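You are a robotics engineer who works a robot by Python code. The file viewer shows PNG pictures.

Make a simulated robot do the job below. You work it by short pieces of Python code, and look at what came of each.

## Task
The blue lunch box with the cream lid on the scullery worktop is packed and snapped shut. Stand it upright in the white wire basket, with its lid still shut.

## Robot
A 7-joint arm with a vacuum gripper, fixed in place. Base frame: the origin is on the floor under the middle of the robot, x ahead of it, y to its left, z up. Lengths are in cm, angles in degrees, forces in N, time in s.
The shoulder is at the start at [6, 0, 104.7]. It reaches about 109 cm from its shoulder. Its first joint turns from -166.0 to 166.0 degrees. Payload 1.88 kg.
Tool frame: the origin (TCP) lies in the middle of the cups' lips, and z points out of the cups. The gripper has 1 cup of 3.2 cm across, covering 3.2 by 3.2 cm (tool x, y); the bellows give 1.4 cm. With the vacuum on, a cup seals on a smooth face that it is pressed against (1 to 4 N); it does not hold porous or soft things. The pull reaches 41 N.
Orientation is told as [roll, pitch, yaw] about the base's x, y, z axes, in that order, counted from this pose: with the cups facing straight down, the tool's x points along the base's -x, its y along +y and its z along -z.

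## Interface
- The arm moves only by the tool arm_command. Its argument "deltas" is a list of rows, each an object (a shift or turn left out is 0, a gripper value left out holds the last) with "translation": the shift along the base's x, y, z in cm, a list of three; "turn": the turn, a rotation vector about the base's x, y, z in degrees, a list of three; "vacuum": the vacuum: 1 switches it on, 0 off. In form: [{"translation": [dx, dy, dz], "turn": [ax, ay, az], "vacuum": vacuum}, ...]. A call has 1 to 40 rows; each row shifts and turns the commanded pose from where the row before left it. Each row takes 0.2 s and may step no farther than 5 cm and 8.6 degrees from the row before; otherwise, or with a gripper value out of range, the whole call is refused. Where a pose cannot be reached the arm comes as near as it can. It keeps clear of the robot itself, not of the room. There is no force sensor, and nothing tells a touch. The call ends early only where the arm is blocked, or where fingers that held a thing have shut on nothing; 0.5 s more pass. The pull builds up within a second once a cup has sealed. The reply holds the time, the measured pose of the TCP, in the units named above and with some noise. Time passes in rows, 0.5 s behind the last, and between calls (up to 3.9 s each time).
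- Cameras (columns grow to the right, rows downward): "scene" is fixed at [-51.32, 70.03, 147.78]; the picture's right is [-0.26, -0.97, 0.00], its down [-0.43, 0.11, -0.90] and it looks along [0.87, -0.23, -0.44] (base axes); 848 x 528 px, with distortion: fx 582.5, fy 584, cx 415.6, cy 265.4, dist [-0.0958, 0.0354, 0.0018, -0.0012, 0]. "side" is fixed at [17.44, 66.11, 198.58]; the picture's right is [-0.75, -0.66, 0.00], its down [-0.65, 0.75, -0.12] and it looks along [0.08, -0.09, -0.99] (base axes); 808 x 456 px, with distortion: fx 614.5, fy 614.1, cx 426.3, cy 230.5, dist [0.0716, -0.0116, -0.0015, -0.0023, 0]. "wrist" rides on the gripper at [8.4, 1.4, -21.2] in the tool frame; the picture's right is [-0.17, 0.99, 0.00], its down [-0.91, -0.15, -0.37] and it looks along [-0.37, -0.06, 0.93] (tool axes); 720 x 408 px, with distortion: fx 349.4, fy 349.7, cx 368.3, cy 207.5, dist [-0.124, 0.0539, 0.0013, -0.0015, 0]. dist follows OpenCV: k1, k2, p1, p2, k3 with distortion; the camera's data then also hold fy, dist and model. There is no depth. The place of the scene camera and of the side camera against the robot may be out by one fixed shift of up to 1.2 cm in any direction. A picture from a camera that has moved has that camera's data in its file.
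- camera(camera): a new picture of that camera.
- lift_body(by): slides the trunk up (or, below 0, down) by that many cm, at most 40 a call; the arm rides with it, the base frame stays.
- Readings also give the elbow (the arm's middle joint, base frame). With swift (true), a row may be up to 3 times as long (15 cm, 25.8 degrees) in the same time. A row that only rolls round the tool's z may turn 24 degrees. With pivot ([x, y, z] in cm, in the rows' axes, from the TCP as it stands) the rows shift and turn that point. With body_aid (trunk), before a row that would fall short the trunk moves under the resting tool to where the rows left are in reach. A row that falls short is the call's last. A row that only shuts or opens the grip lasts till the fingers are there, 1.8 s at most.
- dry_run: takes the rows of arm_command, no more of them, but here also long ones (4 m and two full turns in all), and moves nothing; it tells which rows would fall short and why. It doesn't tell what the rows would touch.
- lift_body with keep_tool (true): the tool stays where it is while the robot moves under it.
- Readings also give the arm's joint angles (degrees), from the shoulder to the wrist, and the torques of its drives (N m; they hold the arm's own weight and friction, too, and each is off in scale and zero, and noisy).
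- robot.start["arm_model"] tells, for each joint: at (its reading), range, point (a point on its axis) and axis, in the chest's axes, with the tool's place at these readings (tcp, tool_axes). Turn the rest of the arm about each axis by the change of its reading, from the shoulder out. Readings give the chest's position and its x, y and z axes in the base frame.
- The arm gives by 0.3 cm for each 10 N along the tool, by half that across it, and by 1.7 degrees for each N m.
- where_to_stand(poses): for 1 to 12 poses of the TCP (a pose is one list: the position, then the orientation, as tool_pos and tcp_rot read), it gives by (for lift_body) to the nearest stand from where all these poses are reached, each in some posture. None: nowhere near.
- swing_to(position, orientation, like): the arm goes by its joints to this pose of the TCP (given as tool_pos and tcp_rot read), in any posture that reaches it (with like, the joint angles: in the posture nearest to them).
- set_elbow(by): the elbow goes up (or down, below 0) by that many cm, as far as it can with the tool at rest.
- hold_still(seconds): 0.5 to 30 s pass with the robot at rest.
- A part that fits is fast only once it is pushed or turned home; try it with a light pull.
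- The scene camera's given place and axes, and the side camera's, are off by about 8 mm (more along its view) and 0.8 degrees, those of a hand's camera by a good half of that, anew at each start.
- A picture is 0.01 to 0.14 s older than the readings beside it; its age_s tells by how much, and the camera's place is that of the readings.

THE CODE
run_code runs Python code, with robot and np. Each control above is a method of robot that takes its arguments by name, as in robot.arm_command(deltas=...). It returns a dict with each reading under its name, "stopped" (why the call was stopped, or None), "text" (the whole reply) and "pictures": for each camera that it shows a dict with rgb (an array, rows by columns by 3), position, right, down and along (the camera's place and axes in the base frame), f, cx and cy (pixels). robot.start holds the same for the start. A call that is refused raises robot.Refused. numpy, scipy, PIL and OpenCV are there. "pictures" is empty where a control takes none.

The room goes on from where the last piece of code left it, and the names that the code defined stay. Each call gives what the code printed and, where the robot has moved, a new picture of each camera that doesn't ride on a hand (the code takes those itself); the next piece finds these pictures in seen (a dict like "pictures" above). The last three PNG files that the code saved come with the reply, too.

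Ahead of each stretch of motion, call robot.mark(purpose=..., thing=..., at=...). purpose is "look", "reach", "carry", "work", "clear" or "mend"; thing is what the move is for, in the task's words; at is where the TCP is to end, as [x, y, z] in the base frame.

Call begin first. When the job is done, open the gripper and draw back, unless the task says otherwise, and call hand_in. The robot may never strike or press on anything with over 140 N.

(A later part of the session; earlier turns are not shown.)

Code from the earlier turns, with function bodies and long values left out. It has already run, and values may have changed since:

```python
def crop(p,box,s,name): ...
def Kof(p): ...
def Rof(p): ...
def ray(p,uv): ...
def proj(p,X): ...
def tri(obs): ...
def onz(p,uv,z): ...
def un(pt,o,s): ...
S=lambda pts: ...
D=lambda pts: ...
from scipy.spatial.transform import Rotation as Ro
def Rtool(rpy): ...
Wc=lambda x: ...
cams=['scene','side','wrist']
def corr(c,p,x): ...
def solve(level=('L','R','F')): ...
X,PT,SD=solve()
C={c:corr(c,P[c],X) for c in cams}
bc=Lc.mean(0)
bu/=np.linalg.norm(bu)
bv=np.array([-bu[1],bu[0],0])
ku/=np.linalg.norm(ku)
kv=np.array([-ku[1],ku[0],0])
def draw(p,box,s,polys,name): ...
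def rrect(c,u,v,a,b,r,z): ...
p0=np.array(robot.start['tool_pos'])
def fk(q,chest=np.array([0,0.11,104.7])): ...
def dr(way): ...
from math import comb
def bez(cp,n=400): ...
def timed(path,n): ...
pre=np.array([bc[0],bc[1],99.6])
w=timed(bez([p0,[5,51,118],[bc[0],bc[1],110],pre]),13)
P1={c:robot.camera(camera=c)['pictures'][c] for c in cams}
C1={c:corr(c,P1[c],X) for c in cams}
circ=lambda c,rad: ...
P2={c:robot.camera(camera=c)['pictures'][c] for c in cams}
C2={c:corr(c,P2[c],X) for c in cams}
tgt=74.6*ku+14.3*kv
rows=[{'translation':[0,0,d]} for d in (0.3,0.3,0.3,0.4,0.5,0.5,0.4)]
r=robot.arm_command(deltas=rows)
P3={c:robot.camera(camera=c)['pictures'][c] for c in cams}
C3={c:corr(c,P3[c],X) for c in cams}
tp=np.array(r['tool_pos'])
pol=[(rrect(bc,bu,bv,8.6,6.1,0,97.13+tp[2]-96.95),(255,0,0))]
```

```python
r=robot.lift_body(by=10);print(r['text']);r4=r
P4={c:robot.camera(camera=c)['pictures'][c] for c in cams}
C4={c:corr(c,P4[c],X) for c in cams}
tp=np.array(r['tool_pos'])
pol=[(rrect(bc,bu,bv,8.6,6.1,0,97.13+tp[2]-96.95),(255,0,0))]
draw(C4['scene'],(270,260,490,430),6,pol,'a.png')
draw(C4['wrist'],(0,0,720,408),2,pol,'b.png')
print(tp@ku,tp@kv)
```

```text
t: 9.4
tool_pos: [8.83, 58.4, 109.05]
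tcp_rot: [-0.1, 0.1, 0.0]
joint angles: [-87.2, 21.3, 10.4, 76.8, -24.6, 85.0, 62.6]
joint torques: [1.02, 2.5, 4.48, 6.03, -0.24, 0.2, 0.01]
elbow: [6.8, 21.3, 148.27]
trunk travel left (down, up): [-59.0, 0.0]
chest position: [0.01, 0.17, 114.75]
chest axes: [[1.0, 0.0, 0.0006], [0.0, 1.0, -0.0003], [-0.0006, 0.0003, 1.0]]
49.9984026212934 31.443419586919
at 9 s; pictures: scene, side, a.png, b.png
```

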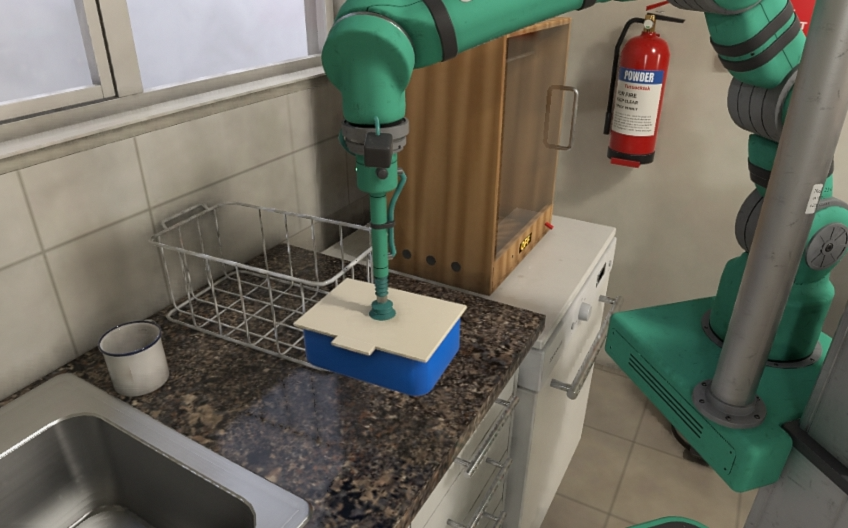

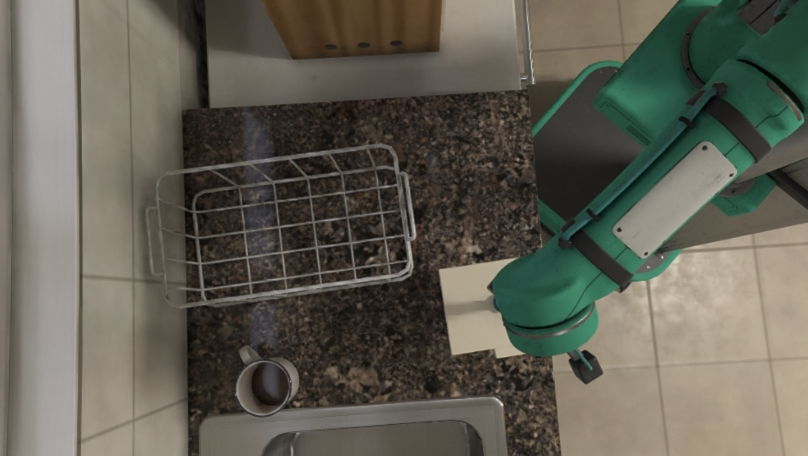

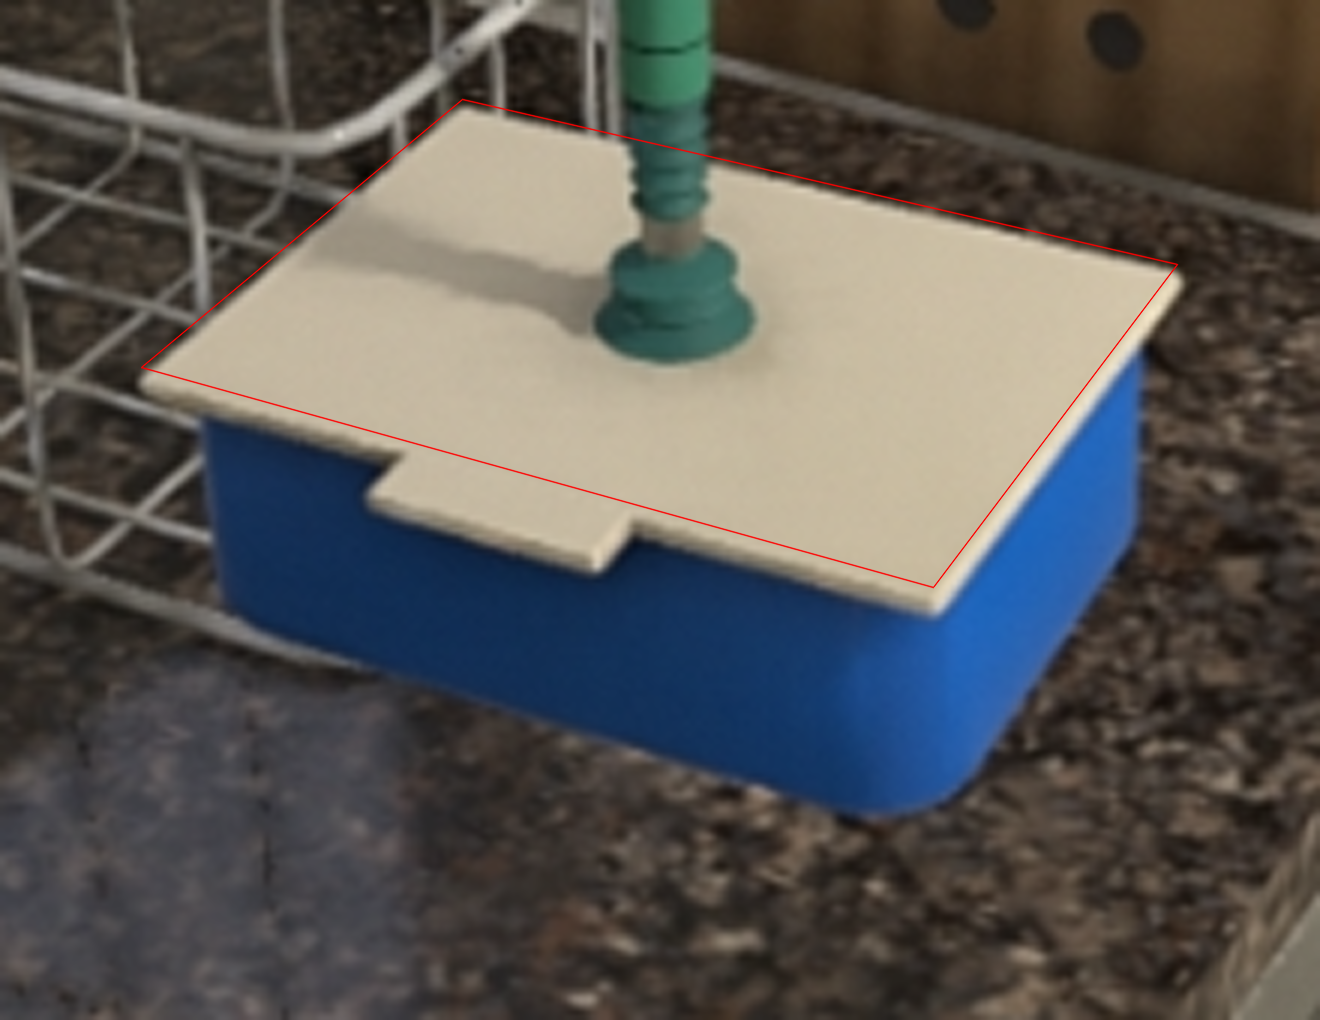

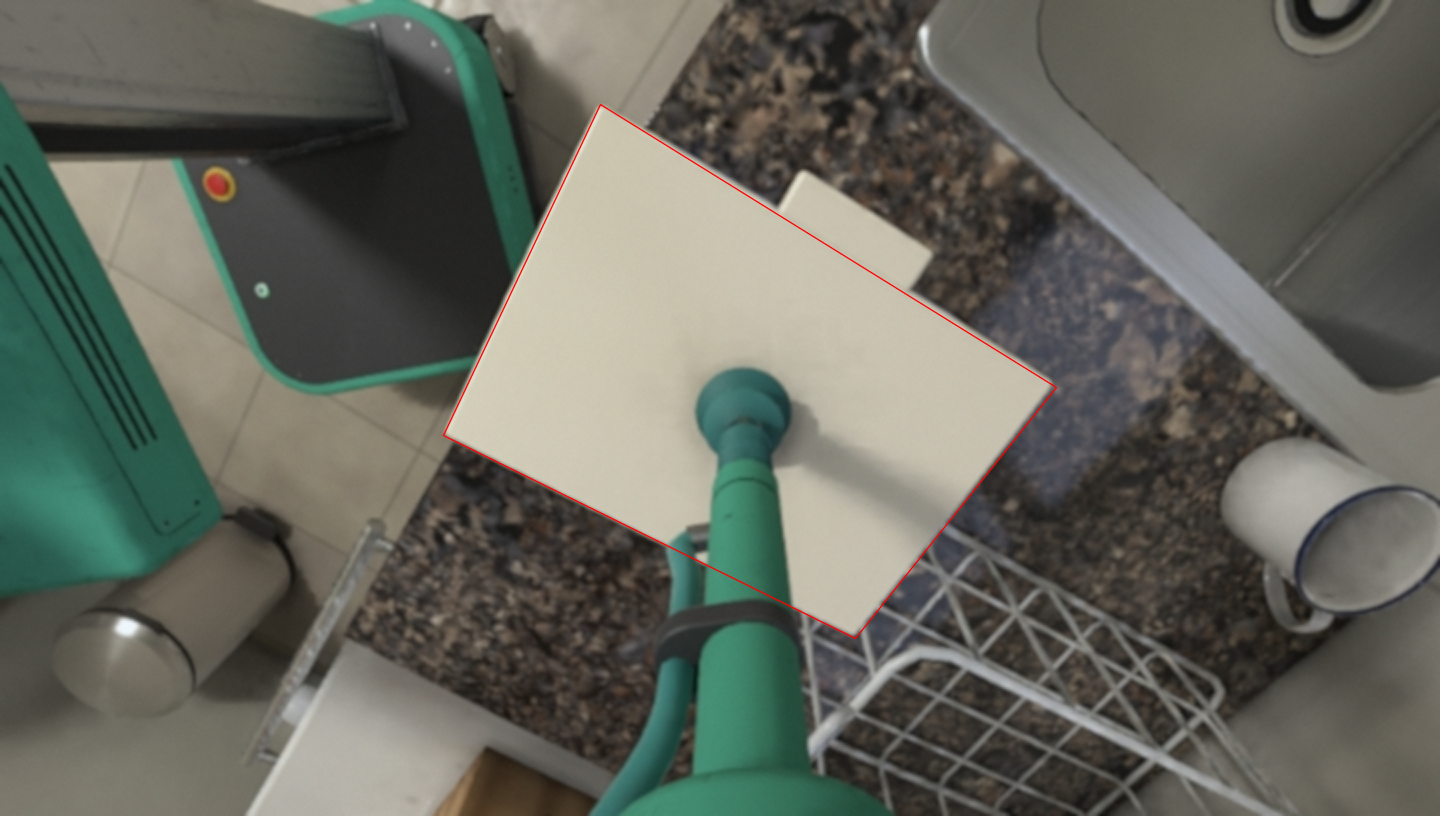

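```python
ez=np.array([0,0,1.])
def W(q): return q[0]*ku+q[1]*kv+q[2]*ez
def Rl(a): return Ro.from_rotvec(-kv*np.radians(a)).as_matrix()
print(Rl(6)@-ez@ku)
kc=80.6*ku+15.25*kv
def dense(pl,closed=True):
    pl=np.array(pl);pl=np.r_[pl,pl[:1]] if closed else pl
    return np.concatenate([np.linspace(a,b,max(2,int(np.linalg.norm(b-a)*4))) for a,b in zip(pl[:-1],pl[1:])])
obst=[dense(rrect(kc,ku,kv,17.95,9.95,2.5,z)) for z in np.arange(106.67,92,-1)]
obst.append(dense([W((62.7,10.4,106.7)),W((61.2,10.4,107.9)),W((61.2,20.1,107.9)),W((62.7,20.1,106.7))],False))
obst=np.concatenate(obst)
def chk(q):
    R=Rl(q[3]);l=(obst-W(q))@R;l=np.c_[l@bu,l@bv,l[:,2]]
    d=lambda c,h:np.linalg.norm(np.maximum(np.abs(l-c)-h,0),axis=1).min()
    cl=min(d([0,0,-3.05],[8.65,6.2,3.05]),d([0,7,-.2],[2.5,.9,.2]))-.35
    return round(cl,2),round(np.linalg.norm(W(q)+R@ez*30.6-[6.06,0,114.78]),1)
qa=[50.05,31.45,109.1,0];qb=[74.6,14.3,114.5,7]
pathA=bez([qa,[48,29,120,0],[55,18,119,4],[70,14.3,117,7],[74.6,14.3,119.5,8],qb])
wA=timed(pathA,19)
for q in wA: print(q,chk(q))
def mkrows(w): return [{'translation':[float(x) for x in W(d)],'turn':[float(x) for x in -kv*d[3]]} for d in np.diff(w,axis=0)]
qc=[74.9,14.3,98.6,0]
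wB=timed(bez([qb,[74.7,14.3,109,4],[74.9,14.3,104,0],qc]),12)
for q in wB: print(q,chk(q))
print(robot.dry_run(deltas=mkrows(wA)+mkrows(wB))['text'])
```

```text
0.10452846326765348
[ 50.05  31.45 109.1    0.  ] (np.float64(4.09), np.float64(63.6))
[ 50.    31.38 109.39   0.  ] (np.float64(4.11), np.float64(63.6))
[ 49.87  31.15 110.22   0.02] (np.float64(4.13), np.float64(63.7))
[ 49.76  30.66 111.49   0.09] (np.float64(4.07), np.float64(63.9))
[ 49.84  29.8  113.07   0.28] (np.float64(3.83), np.float64(64.1))
[ 50.33  28.46 114.68   0.65] (np.float64(2.82), np.float64(64.3))
[ 51.4   26.72 116.05   1.22] (np.float64(2.14), np.float64(64.7))
[ 53.02  24.8  117.02   1.93] (np.float64(2.94), np.float64(65.2))
[ 55.06  22.9  117.63   2.71] (np.float64(3.56), np.float64(65.9))
[ 57.4   21.11 117.97   3.5 ] (np.float64(3.84), np.float64(66.8))
[ 59.92  19.5  118.13   4.28] (np.float64(3.84), np.float64(67.9))
[ 62.52  18.08 118.16   5.02] (np.float64(3.65), np.float64(69.2))
[ 65.12  16.89 118.11   5.7 ] (np.float64(3.32), np.float64(70.6))
[ 67.64  15.93 117.99   6.29] (np.float64(2.87), np.float64(72.0))
[ 69.98  15.19 117.79   6.79] (np.float64(2.58), np.float64(73.5))
[ 72.05  14.68 117.44   7.15] (np.float64(3.39), np.float64(74.8))
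[ 73.68  14.39 116.76   7.31] (np.float64(3.71), np.float64(75.8))
[ 74.45  14.31 115.66   7.21] (np.float64(2.95), np.float64(76.0))
[ 74.59  14.3  114.8    7.06] (np.float64(2.55), np.float64(75.8))
[ 74.6  14.3 114.5   7. ] (np.float64(2.46), np.float64(75.8))
[ 74.6  14.3 114.5   7. ] (np.float64(2.46), np.float64(75.8))
[ 74.61  14.3  114.19   6.83] (np.float64(2.4), np.float64(75.7))
[ 74.62  14.3  113.32   6.34] (np.float64(2.37), np.float64(75.6))
[ 74.65  14.3  112.02   5.58] (np.float64(2.37), np.float64(75.6))
[ 74.69  14.3  110.38   4.59] (np.float64(2.37), np.float64(75.5))
[ 74.74  14.3  108.52   3.49] (np.float64(2.37), np.float64(75.5))
[ 74.79  14.3  106.55   2.4 ] (np.float64(2.37), np.float64(75.5))
[ 74.83  14.3  104.58   1.44] (np.float64(2.37), np.float64(75.4))
[ 74.87  14.3  102.72   0.72] (np.float64(2.37), np.float64(75.3))
[ 74.89  14.3  101.08   0.27] (np.float64(2.37), np.float64(75.2))
[74.9  14.3  99.78  0.06] (np.float64(2.37), np.float64(75.0))
[74.9  14.3  98.91  0.  ] (np.float64(2.37), np.float64(74.9))
[74.9 14.3 98.6  0. ] (np.float64(2.37), np.float64(74.8))
every row is in reach
at 9 s; pictures: scene, side
```

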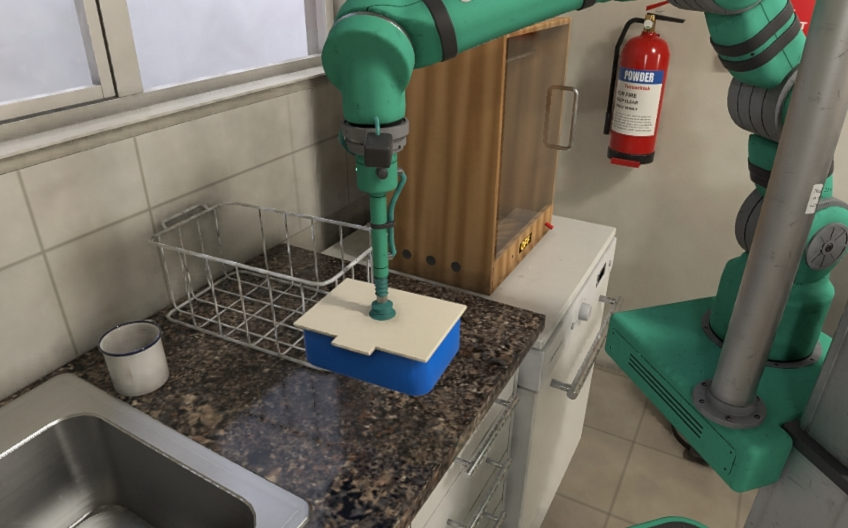

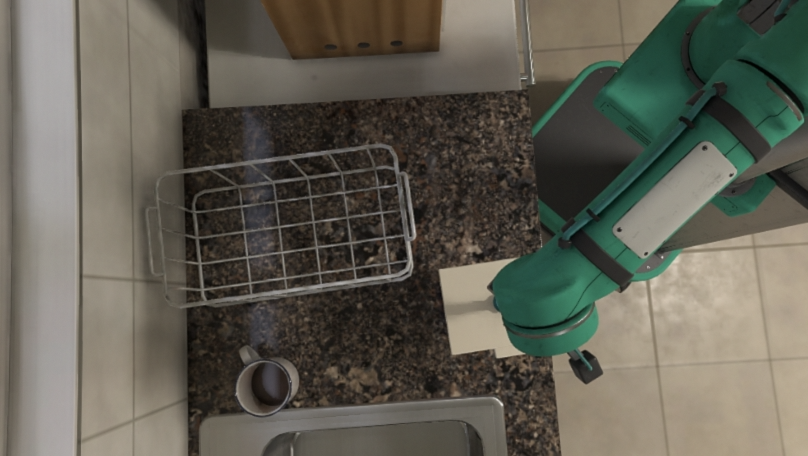

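```python
robot.mark(purpose='carry',thing='blue lunch box',at=[float(x) for x in W([74.9,14.3,97.6])])
r=robot.arm_command(deltas=mkrows(wA));print(r['text']);r5=r
def look(r):
    Pn={c:robot.camera(camera=c)['pictures'][c] for c in cams}
    Cn={c:corr(c,Pn[c],X) for c in cams}
    tp=np.array(r['tool_pos']);R=Ro.from_euler('xyz',r['tcp_rot'],degrees=True).as_matrix()
    pol=[(rrect(np.zeros(3),bu,bv,8.6,6.1,0,0.1)@R.T+tp,(255,0,0)),(dense(rrect(kc,ku,kv,17.95,9.95,2.5,106.67)),(0,255,0))]
    draw(Cn['scene'],(135,150,405,385),5,pol,'a.png')
    draw(Cn['side'],(135,125,430,325),5,pol,'b.png')
    draw(Cn['wrist'],(0,0,720,408),2,pol,'c.png')
    print(tp@ku,tp@kv);return Pn,Cn
P5,C5=look(r)
```

```text
t: 13.6
tool_pos: [37.78, 65.9, 114.41]
tcp_rot: [5.5, -4.6, -0.2]
joint angles: [-65.0, 47.0, -1.8, 42.6, -34.1, 102.9, 32.9]
joint torques: [1.39, 1.93, 4.58, 6.11, -0.27, 0.09, 0.01]
elbow: [19.12, 28.4, 139.49]
joints allow a turn about the tool's z of: [140.0, -200.0]
trunk travel left (down, up): [-59.0, 0.0]
chest position: [-0.01, 0.15, 114.75]
chest axes: [[1.0, 0.0, 0.0008], [0.0, 1.0, -0.0002], [-0.0008, 0.0002, 1.0]]
74.58146890395264 14.413288872729442
at 14 s; pictures: scene, side, a.png, b.png, c.png
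```

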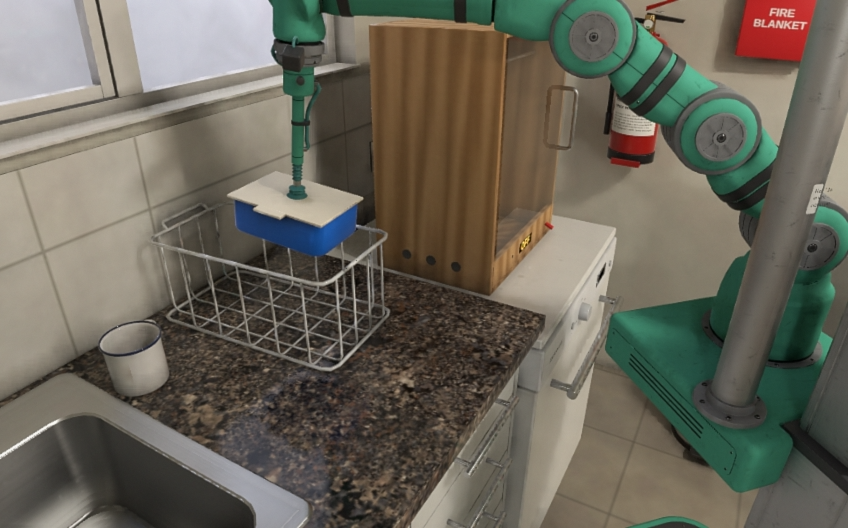

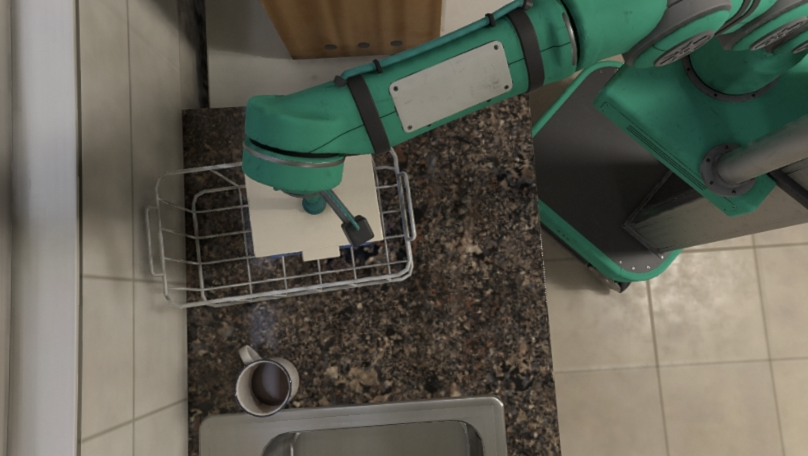

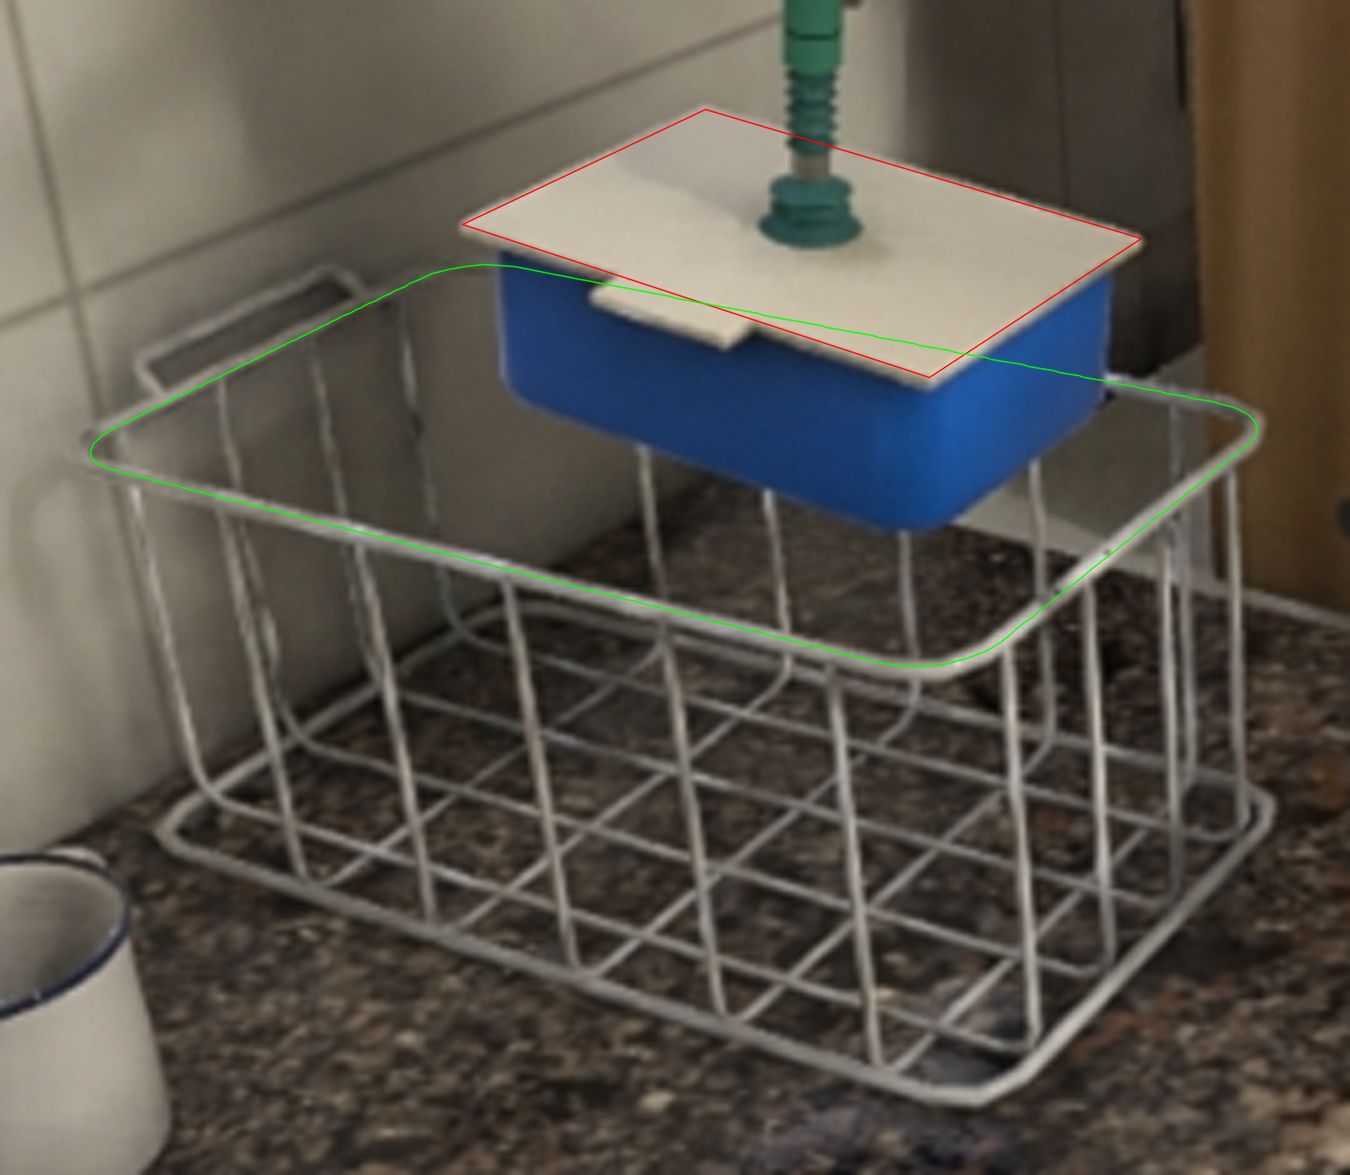

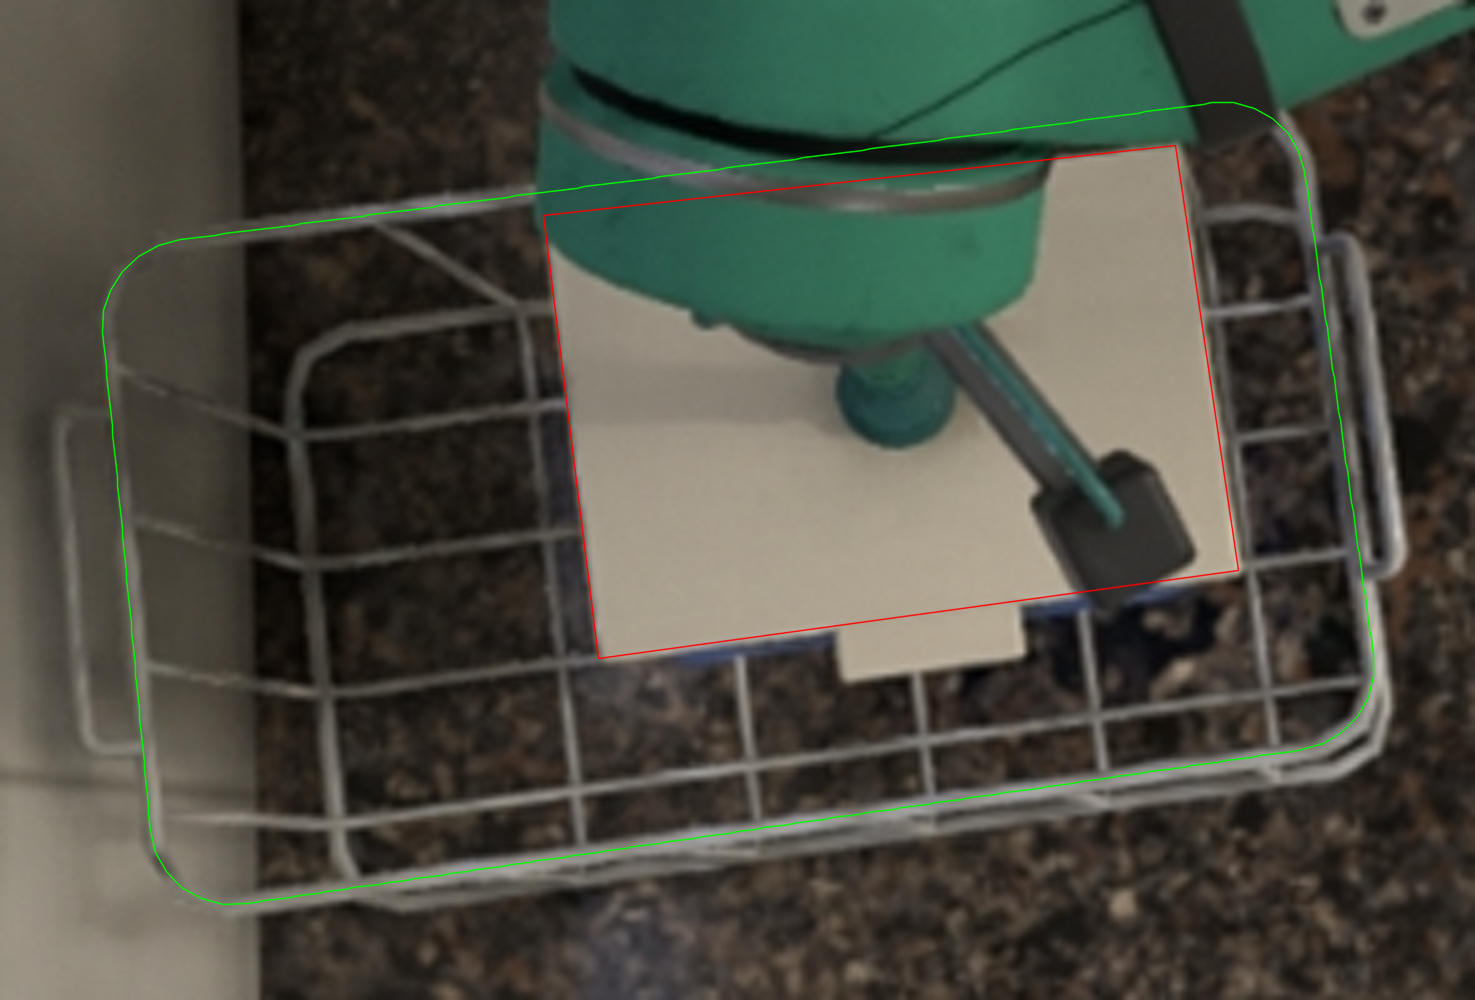

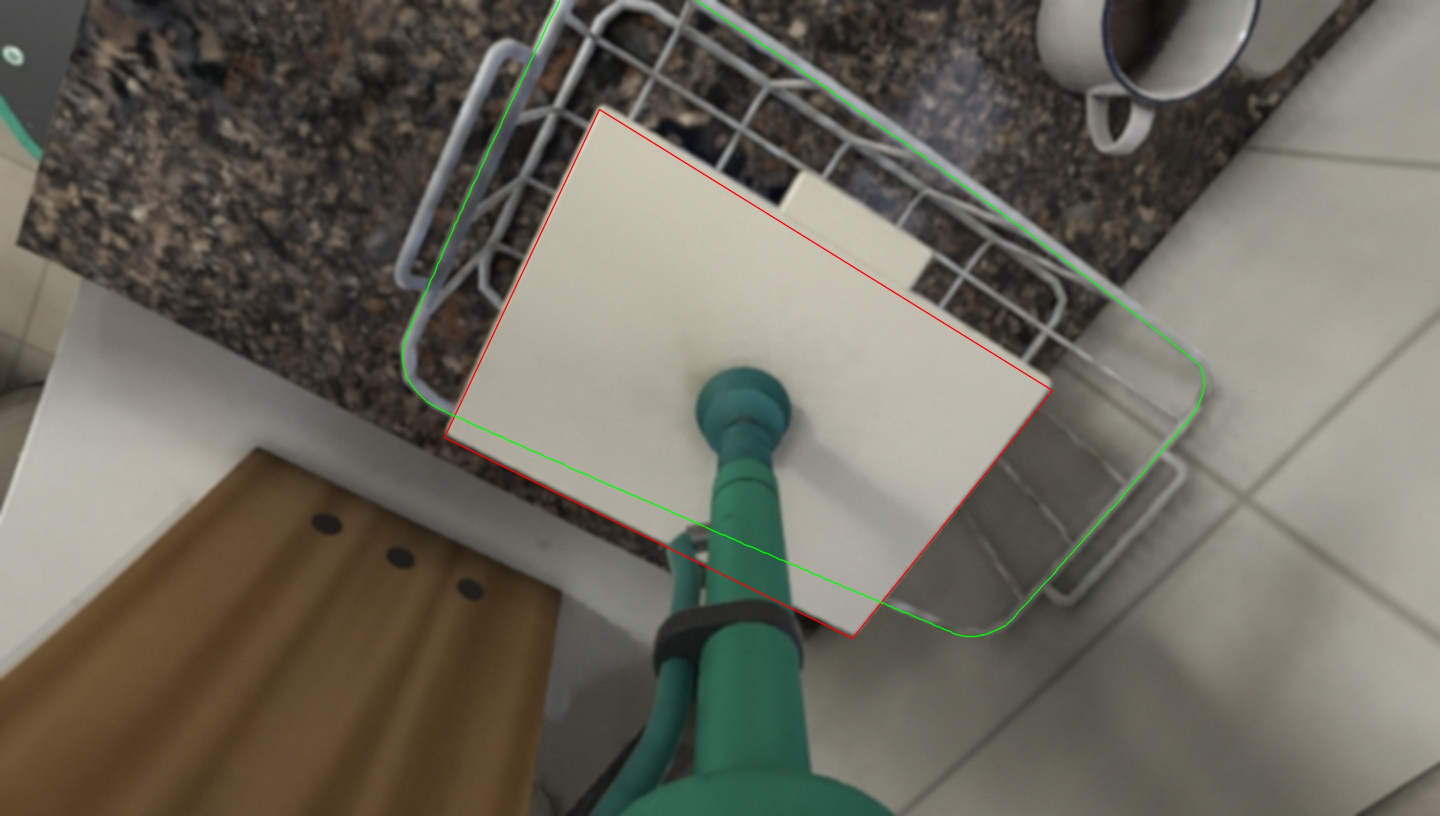

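```python
qc=[74.9,14.3,97.8,0]
wB=timed(bez([qb,[74.7,14.3,109,4],[74.9,14.3,104,0],qc]),14)
r=robot.arm_command(deltas=mkrows(wB));print(r['text']);r6=r
P6,C6=look(r)
```

```text
t: 16.7
tool_pos: [38.22, 66.07, 97.73]
tcp_rot: [0.2, 0.0, 0.1]
joint angles: [-63.9, 54.4, 4.9, 43.6, -27.1, 91.9, 36.4]
joint torques: [0.49, -0.29, 4.25, 6.44, -0.07, 0.11, 0.05]
elbow: [21.54, 31.49, 133.05]
joints allow a turn about the tool's z of: [130.0, -200.0]
trunk travel left (down, up): [-59.0, 0.0]
chest position: [0.02, 0.18, 114.75]
chest axes: [[1.0, 0.0, 0.0005], [0.0, 1.0, -0.0005], [-0.0005, 0.0005, 1.0]]
74.99752058913488 14.191025526095299
at 17 s; pictures: scene, side, a.png, b.png, c.png
```

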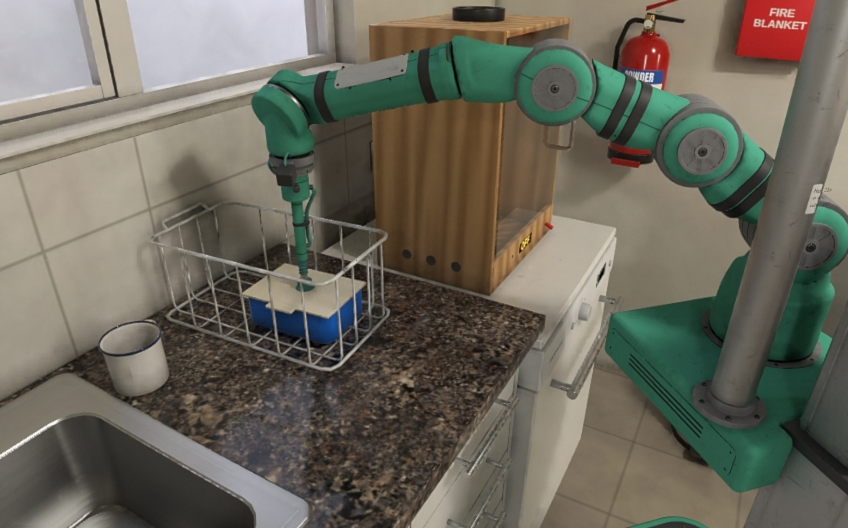

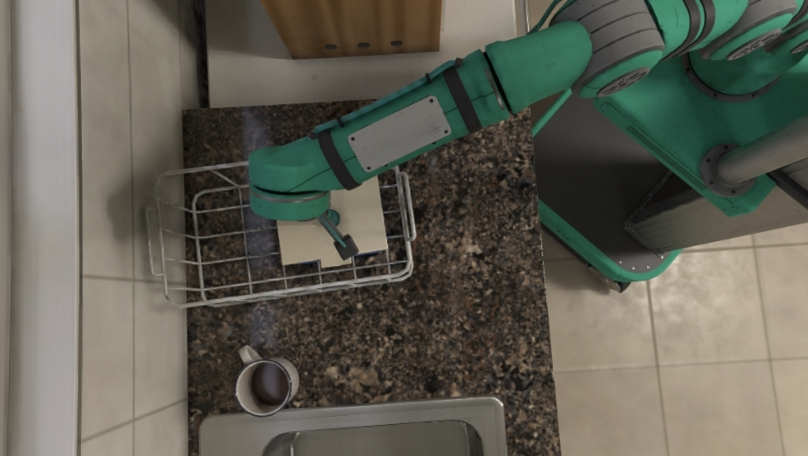

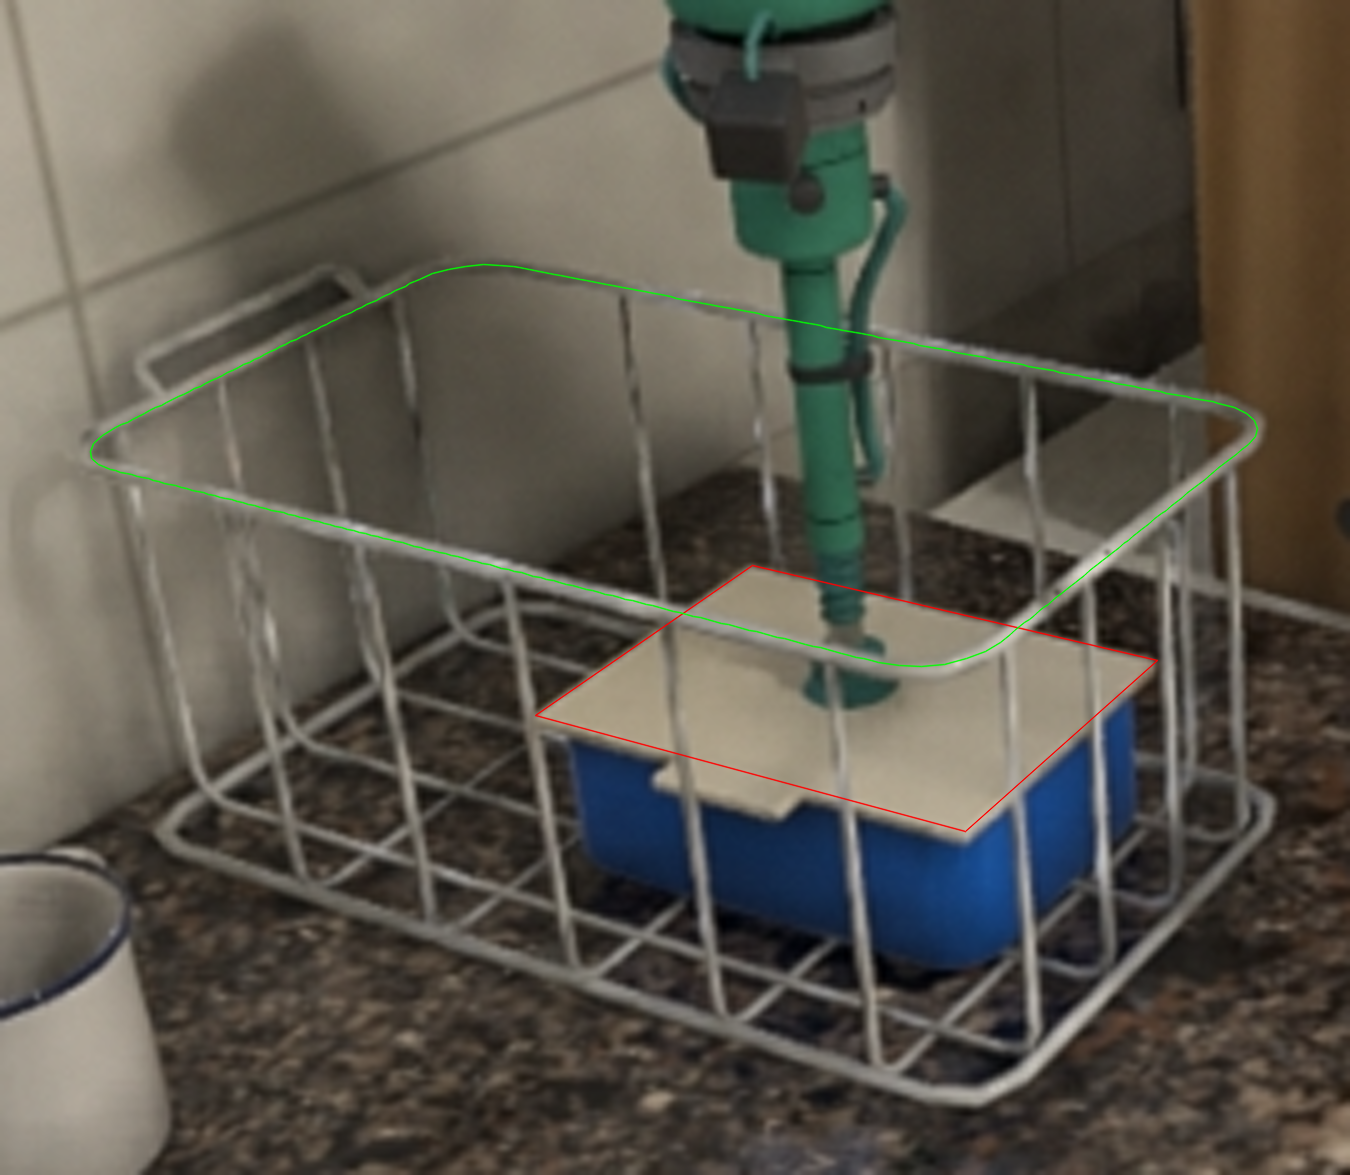

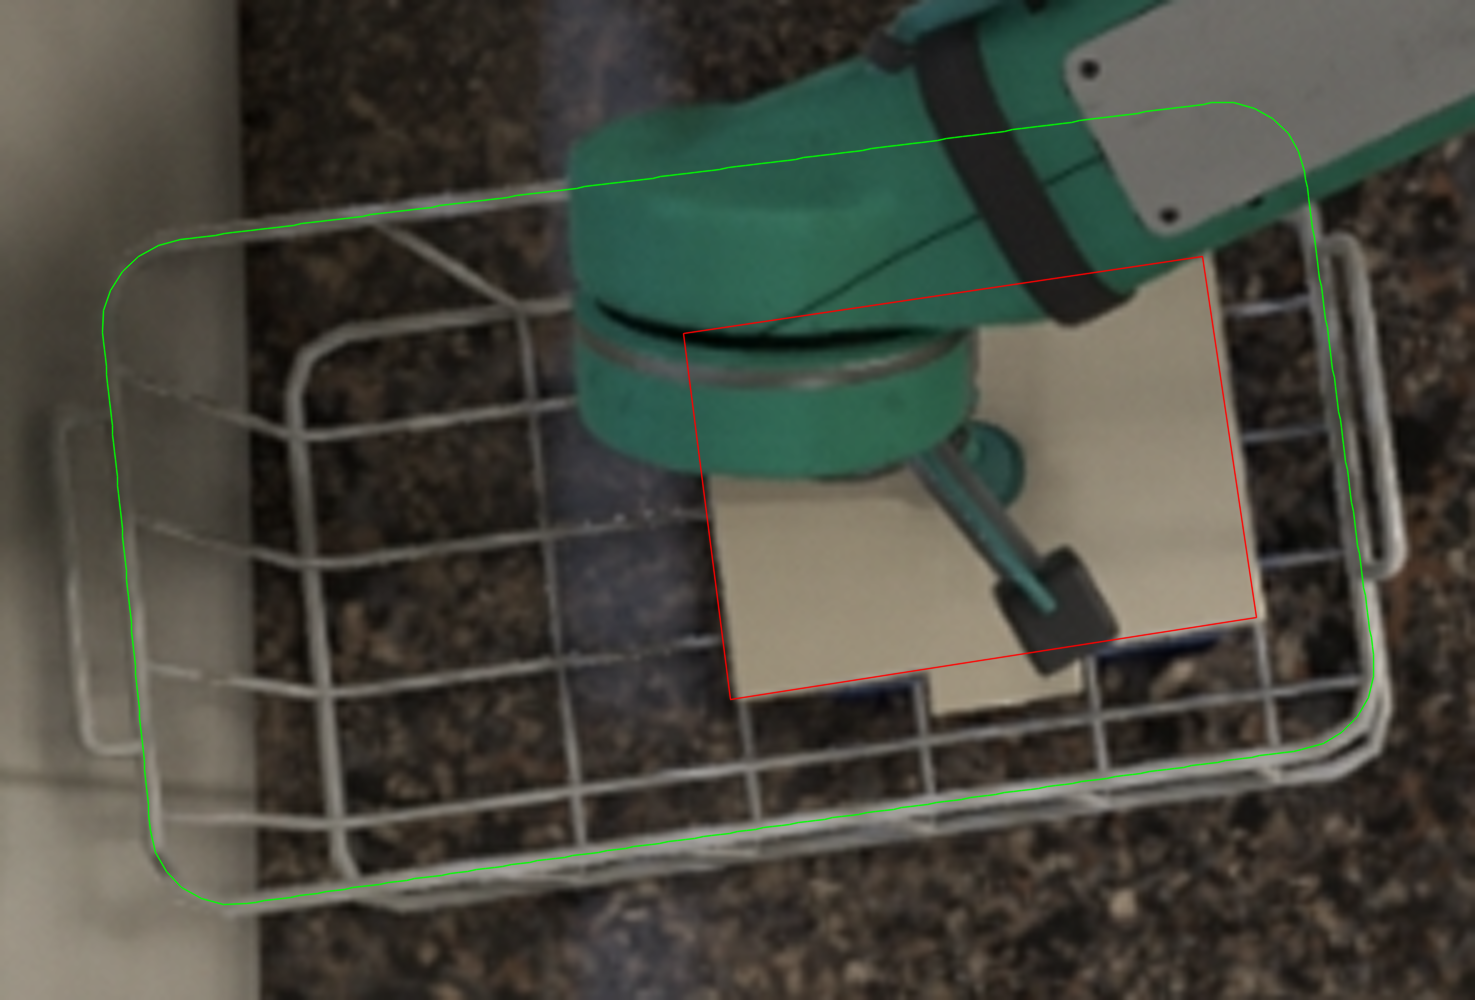

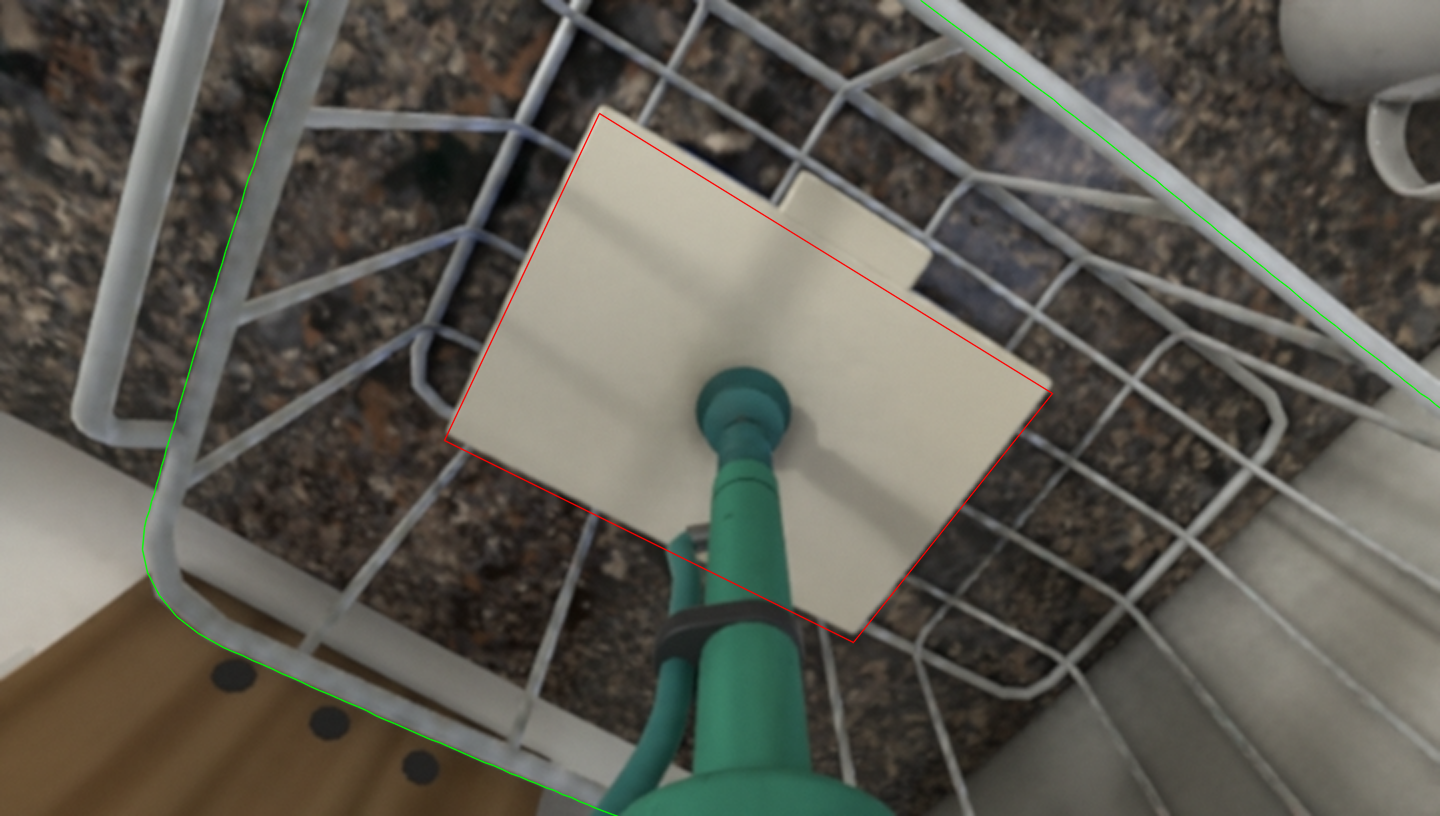

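```python
r=robot.arm_command(deltas=[{'translation':[0,0,-d]} for d in (0.25,0.25,0.15)]);print(r['text']);r7=r
```

```text
t: 17.4
tool_pos: [38.01, 66.12, 97.74]
tcp_rot: [0.3, -0.1, 0.1]
joint angles: [-64.0, 54.3, 5.0, 43.7, -27.0, 91.6, 36.6]
joint torques: [-0.04, 5.98, 9.25, 8.9, 0.13, 0.3, 0.07]
elbow: [21.7, 31.65, 133.11]
joints allow a turn about the tool's z of: [130.0, -210.0]
trunk travel left (down, up): [-59.0, 0.0]
chest position: [-0.0, 0.14, 114.77]
chest axes: [[1.0, 0.0, 0.0007], [0.0, 1.0, -0.0001], [-0.0007, 0.0001, 1.0]]
at 17 s; pictures: scene, side
```

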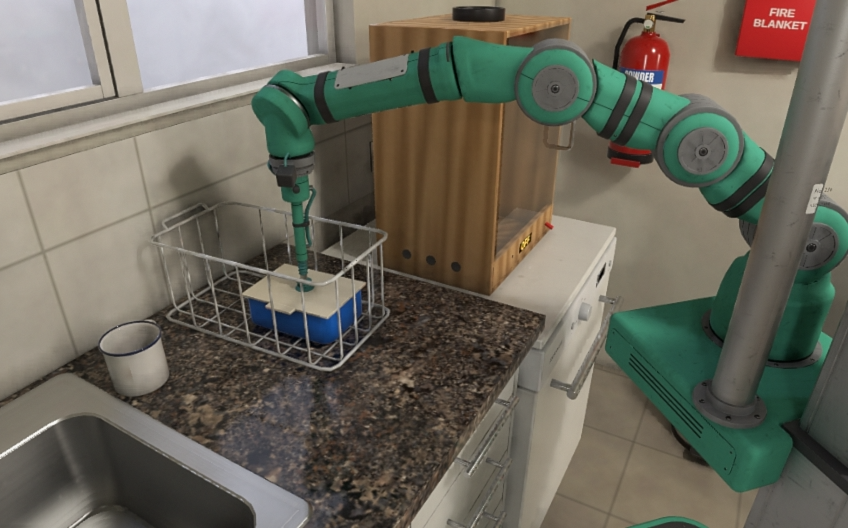

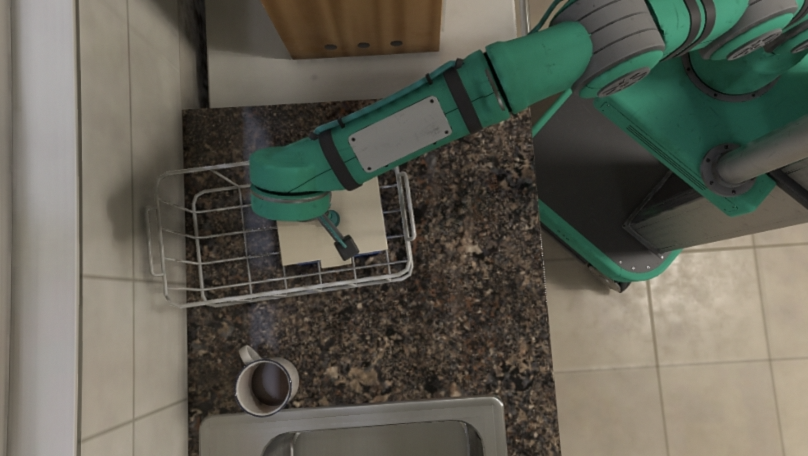

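```python
qe=[63,17,120,0]
wC=timed(bez([[74.9,14.3,97.15,0],[74.9,14.3,106,0],[71,15,115,0],qe]),10)
print([ (q[:3].round(1).tolist(),float(chk(q)[1])) for q in wC])
d=robot.dry_run(deltas=mkrows(wC));print(d['text'])
robot.mark(purpose='clear',thing='blue lunch box',at=[float(x) for x in W(qe)])
r=robot.arm_command(deltas=[{'vacuum':0},{}]);print(r['text'])
if r['joint torques'][3]<0 and 'every row' in d['text']:
    r=robot.arm_command(deltas=mkrows(wC));print(r['text'])
Pn={c:robot.camera(camera=c)['pictures'][c] for c in cams}
crop(Pn['scene'],(135,150,405,385),5,'a.png');crop(Pn['side'],(135,125,430,325),5,'b.png');crop(Pn['wrist'],(0,0,720,408),2,'c.png')
```

```text
[([74.9, 14.3, 97.2], 74.6), ([74.9, 14.3, 97.9], 74.7), ([74.8, 14.3, 100.0], 75.0), ([74.3, 14.4, 103.0], 75.3), ([73.4, 14.6, 106.5], 75.4), ([71.9, 14.9, 110.2], 75.3), ([69.8, 15.4, 113.6], 74.8), ([67.5, 15.9, 116.4], 74.1), ([65.3, 16.4, 118.4], 73.3), ([63.6, 16.8, 119.6], 72.6), ([63.0, 17.0, 120.0], 72.4)]
every row is in reach
t: 18.5
tool_pos: [38.17, 65.94, 97.2]
tcp_rot: [0.0, 0.1, 0.1]
joint angles: [-64.0, 54.0, 5.4, 44.2, -26.9, 91.0, 36.9]
joint torques: [0.53, -26.04, -18.81, -7.99, -0.21, 0.24, -0.03]
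elbow: [21.7, 31.65, 133.11]
joints allow a turn about the tool's z of: [130.0, -210.0]
trunk travel left (down, up): [-59.0, 0.0]
chest position: [0.05, 0.15, 114.64]
chest axes: [[1.0, 0.0, -0.0002], [0.0, 1.0, -0.0016], [0.0002, 0.0016, 1.0]]
t: 21.6
tool_pos: [28.2, 58.83, 119.99]
tcp_rot: [0.1, 0.1, 0.1]
joint angles: [-69.2, 31.7, 0.8, 56.7, -35.7, 110.4, 33.4]
joint torques: [0.37, -21.85, -17.32, -8.07, -0.1, 0.15, 0.04]
elbow: [14.85, 22.88, 146.26]
joints allow a turn about the tool's z of: [140.0, -200.0]
trunk travel left (down, up): [-59.0, 0.0]
chest position: [0.03, 0.12, 114.64]
chest axes: [[1.0, 0.0, 0.0], [0.0, 1.0, -0.0014], [0.0, 0.0014, 1.0]]
at 22 s; pictures: scene, side, a.png, b.png, c.png
```

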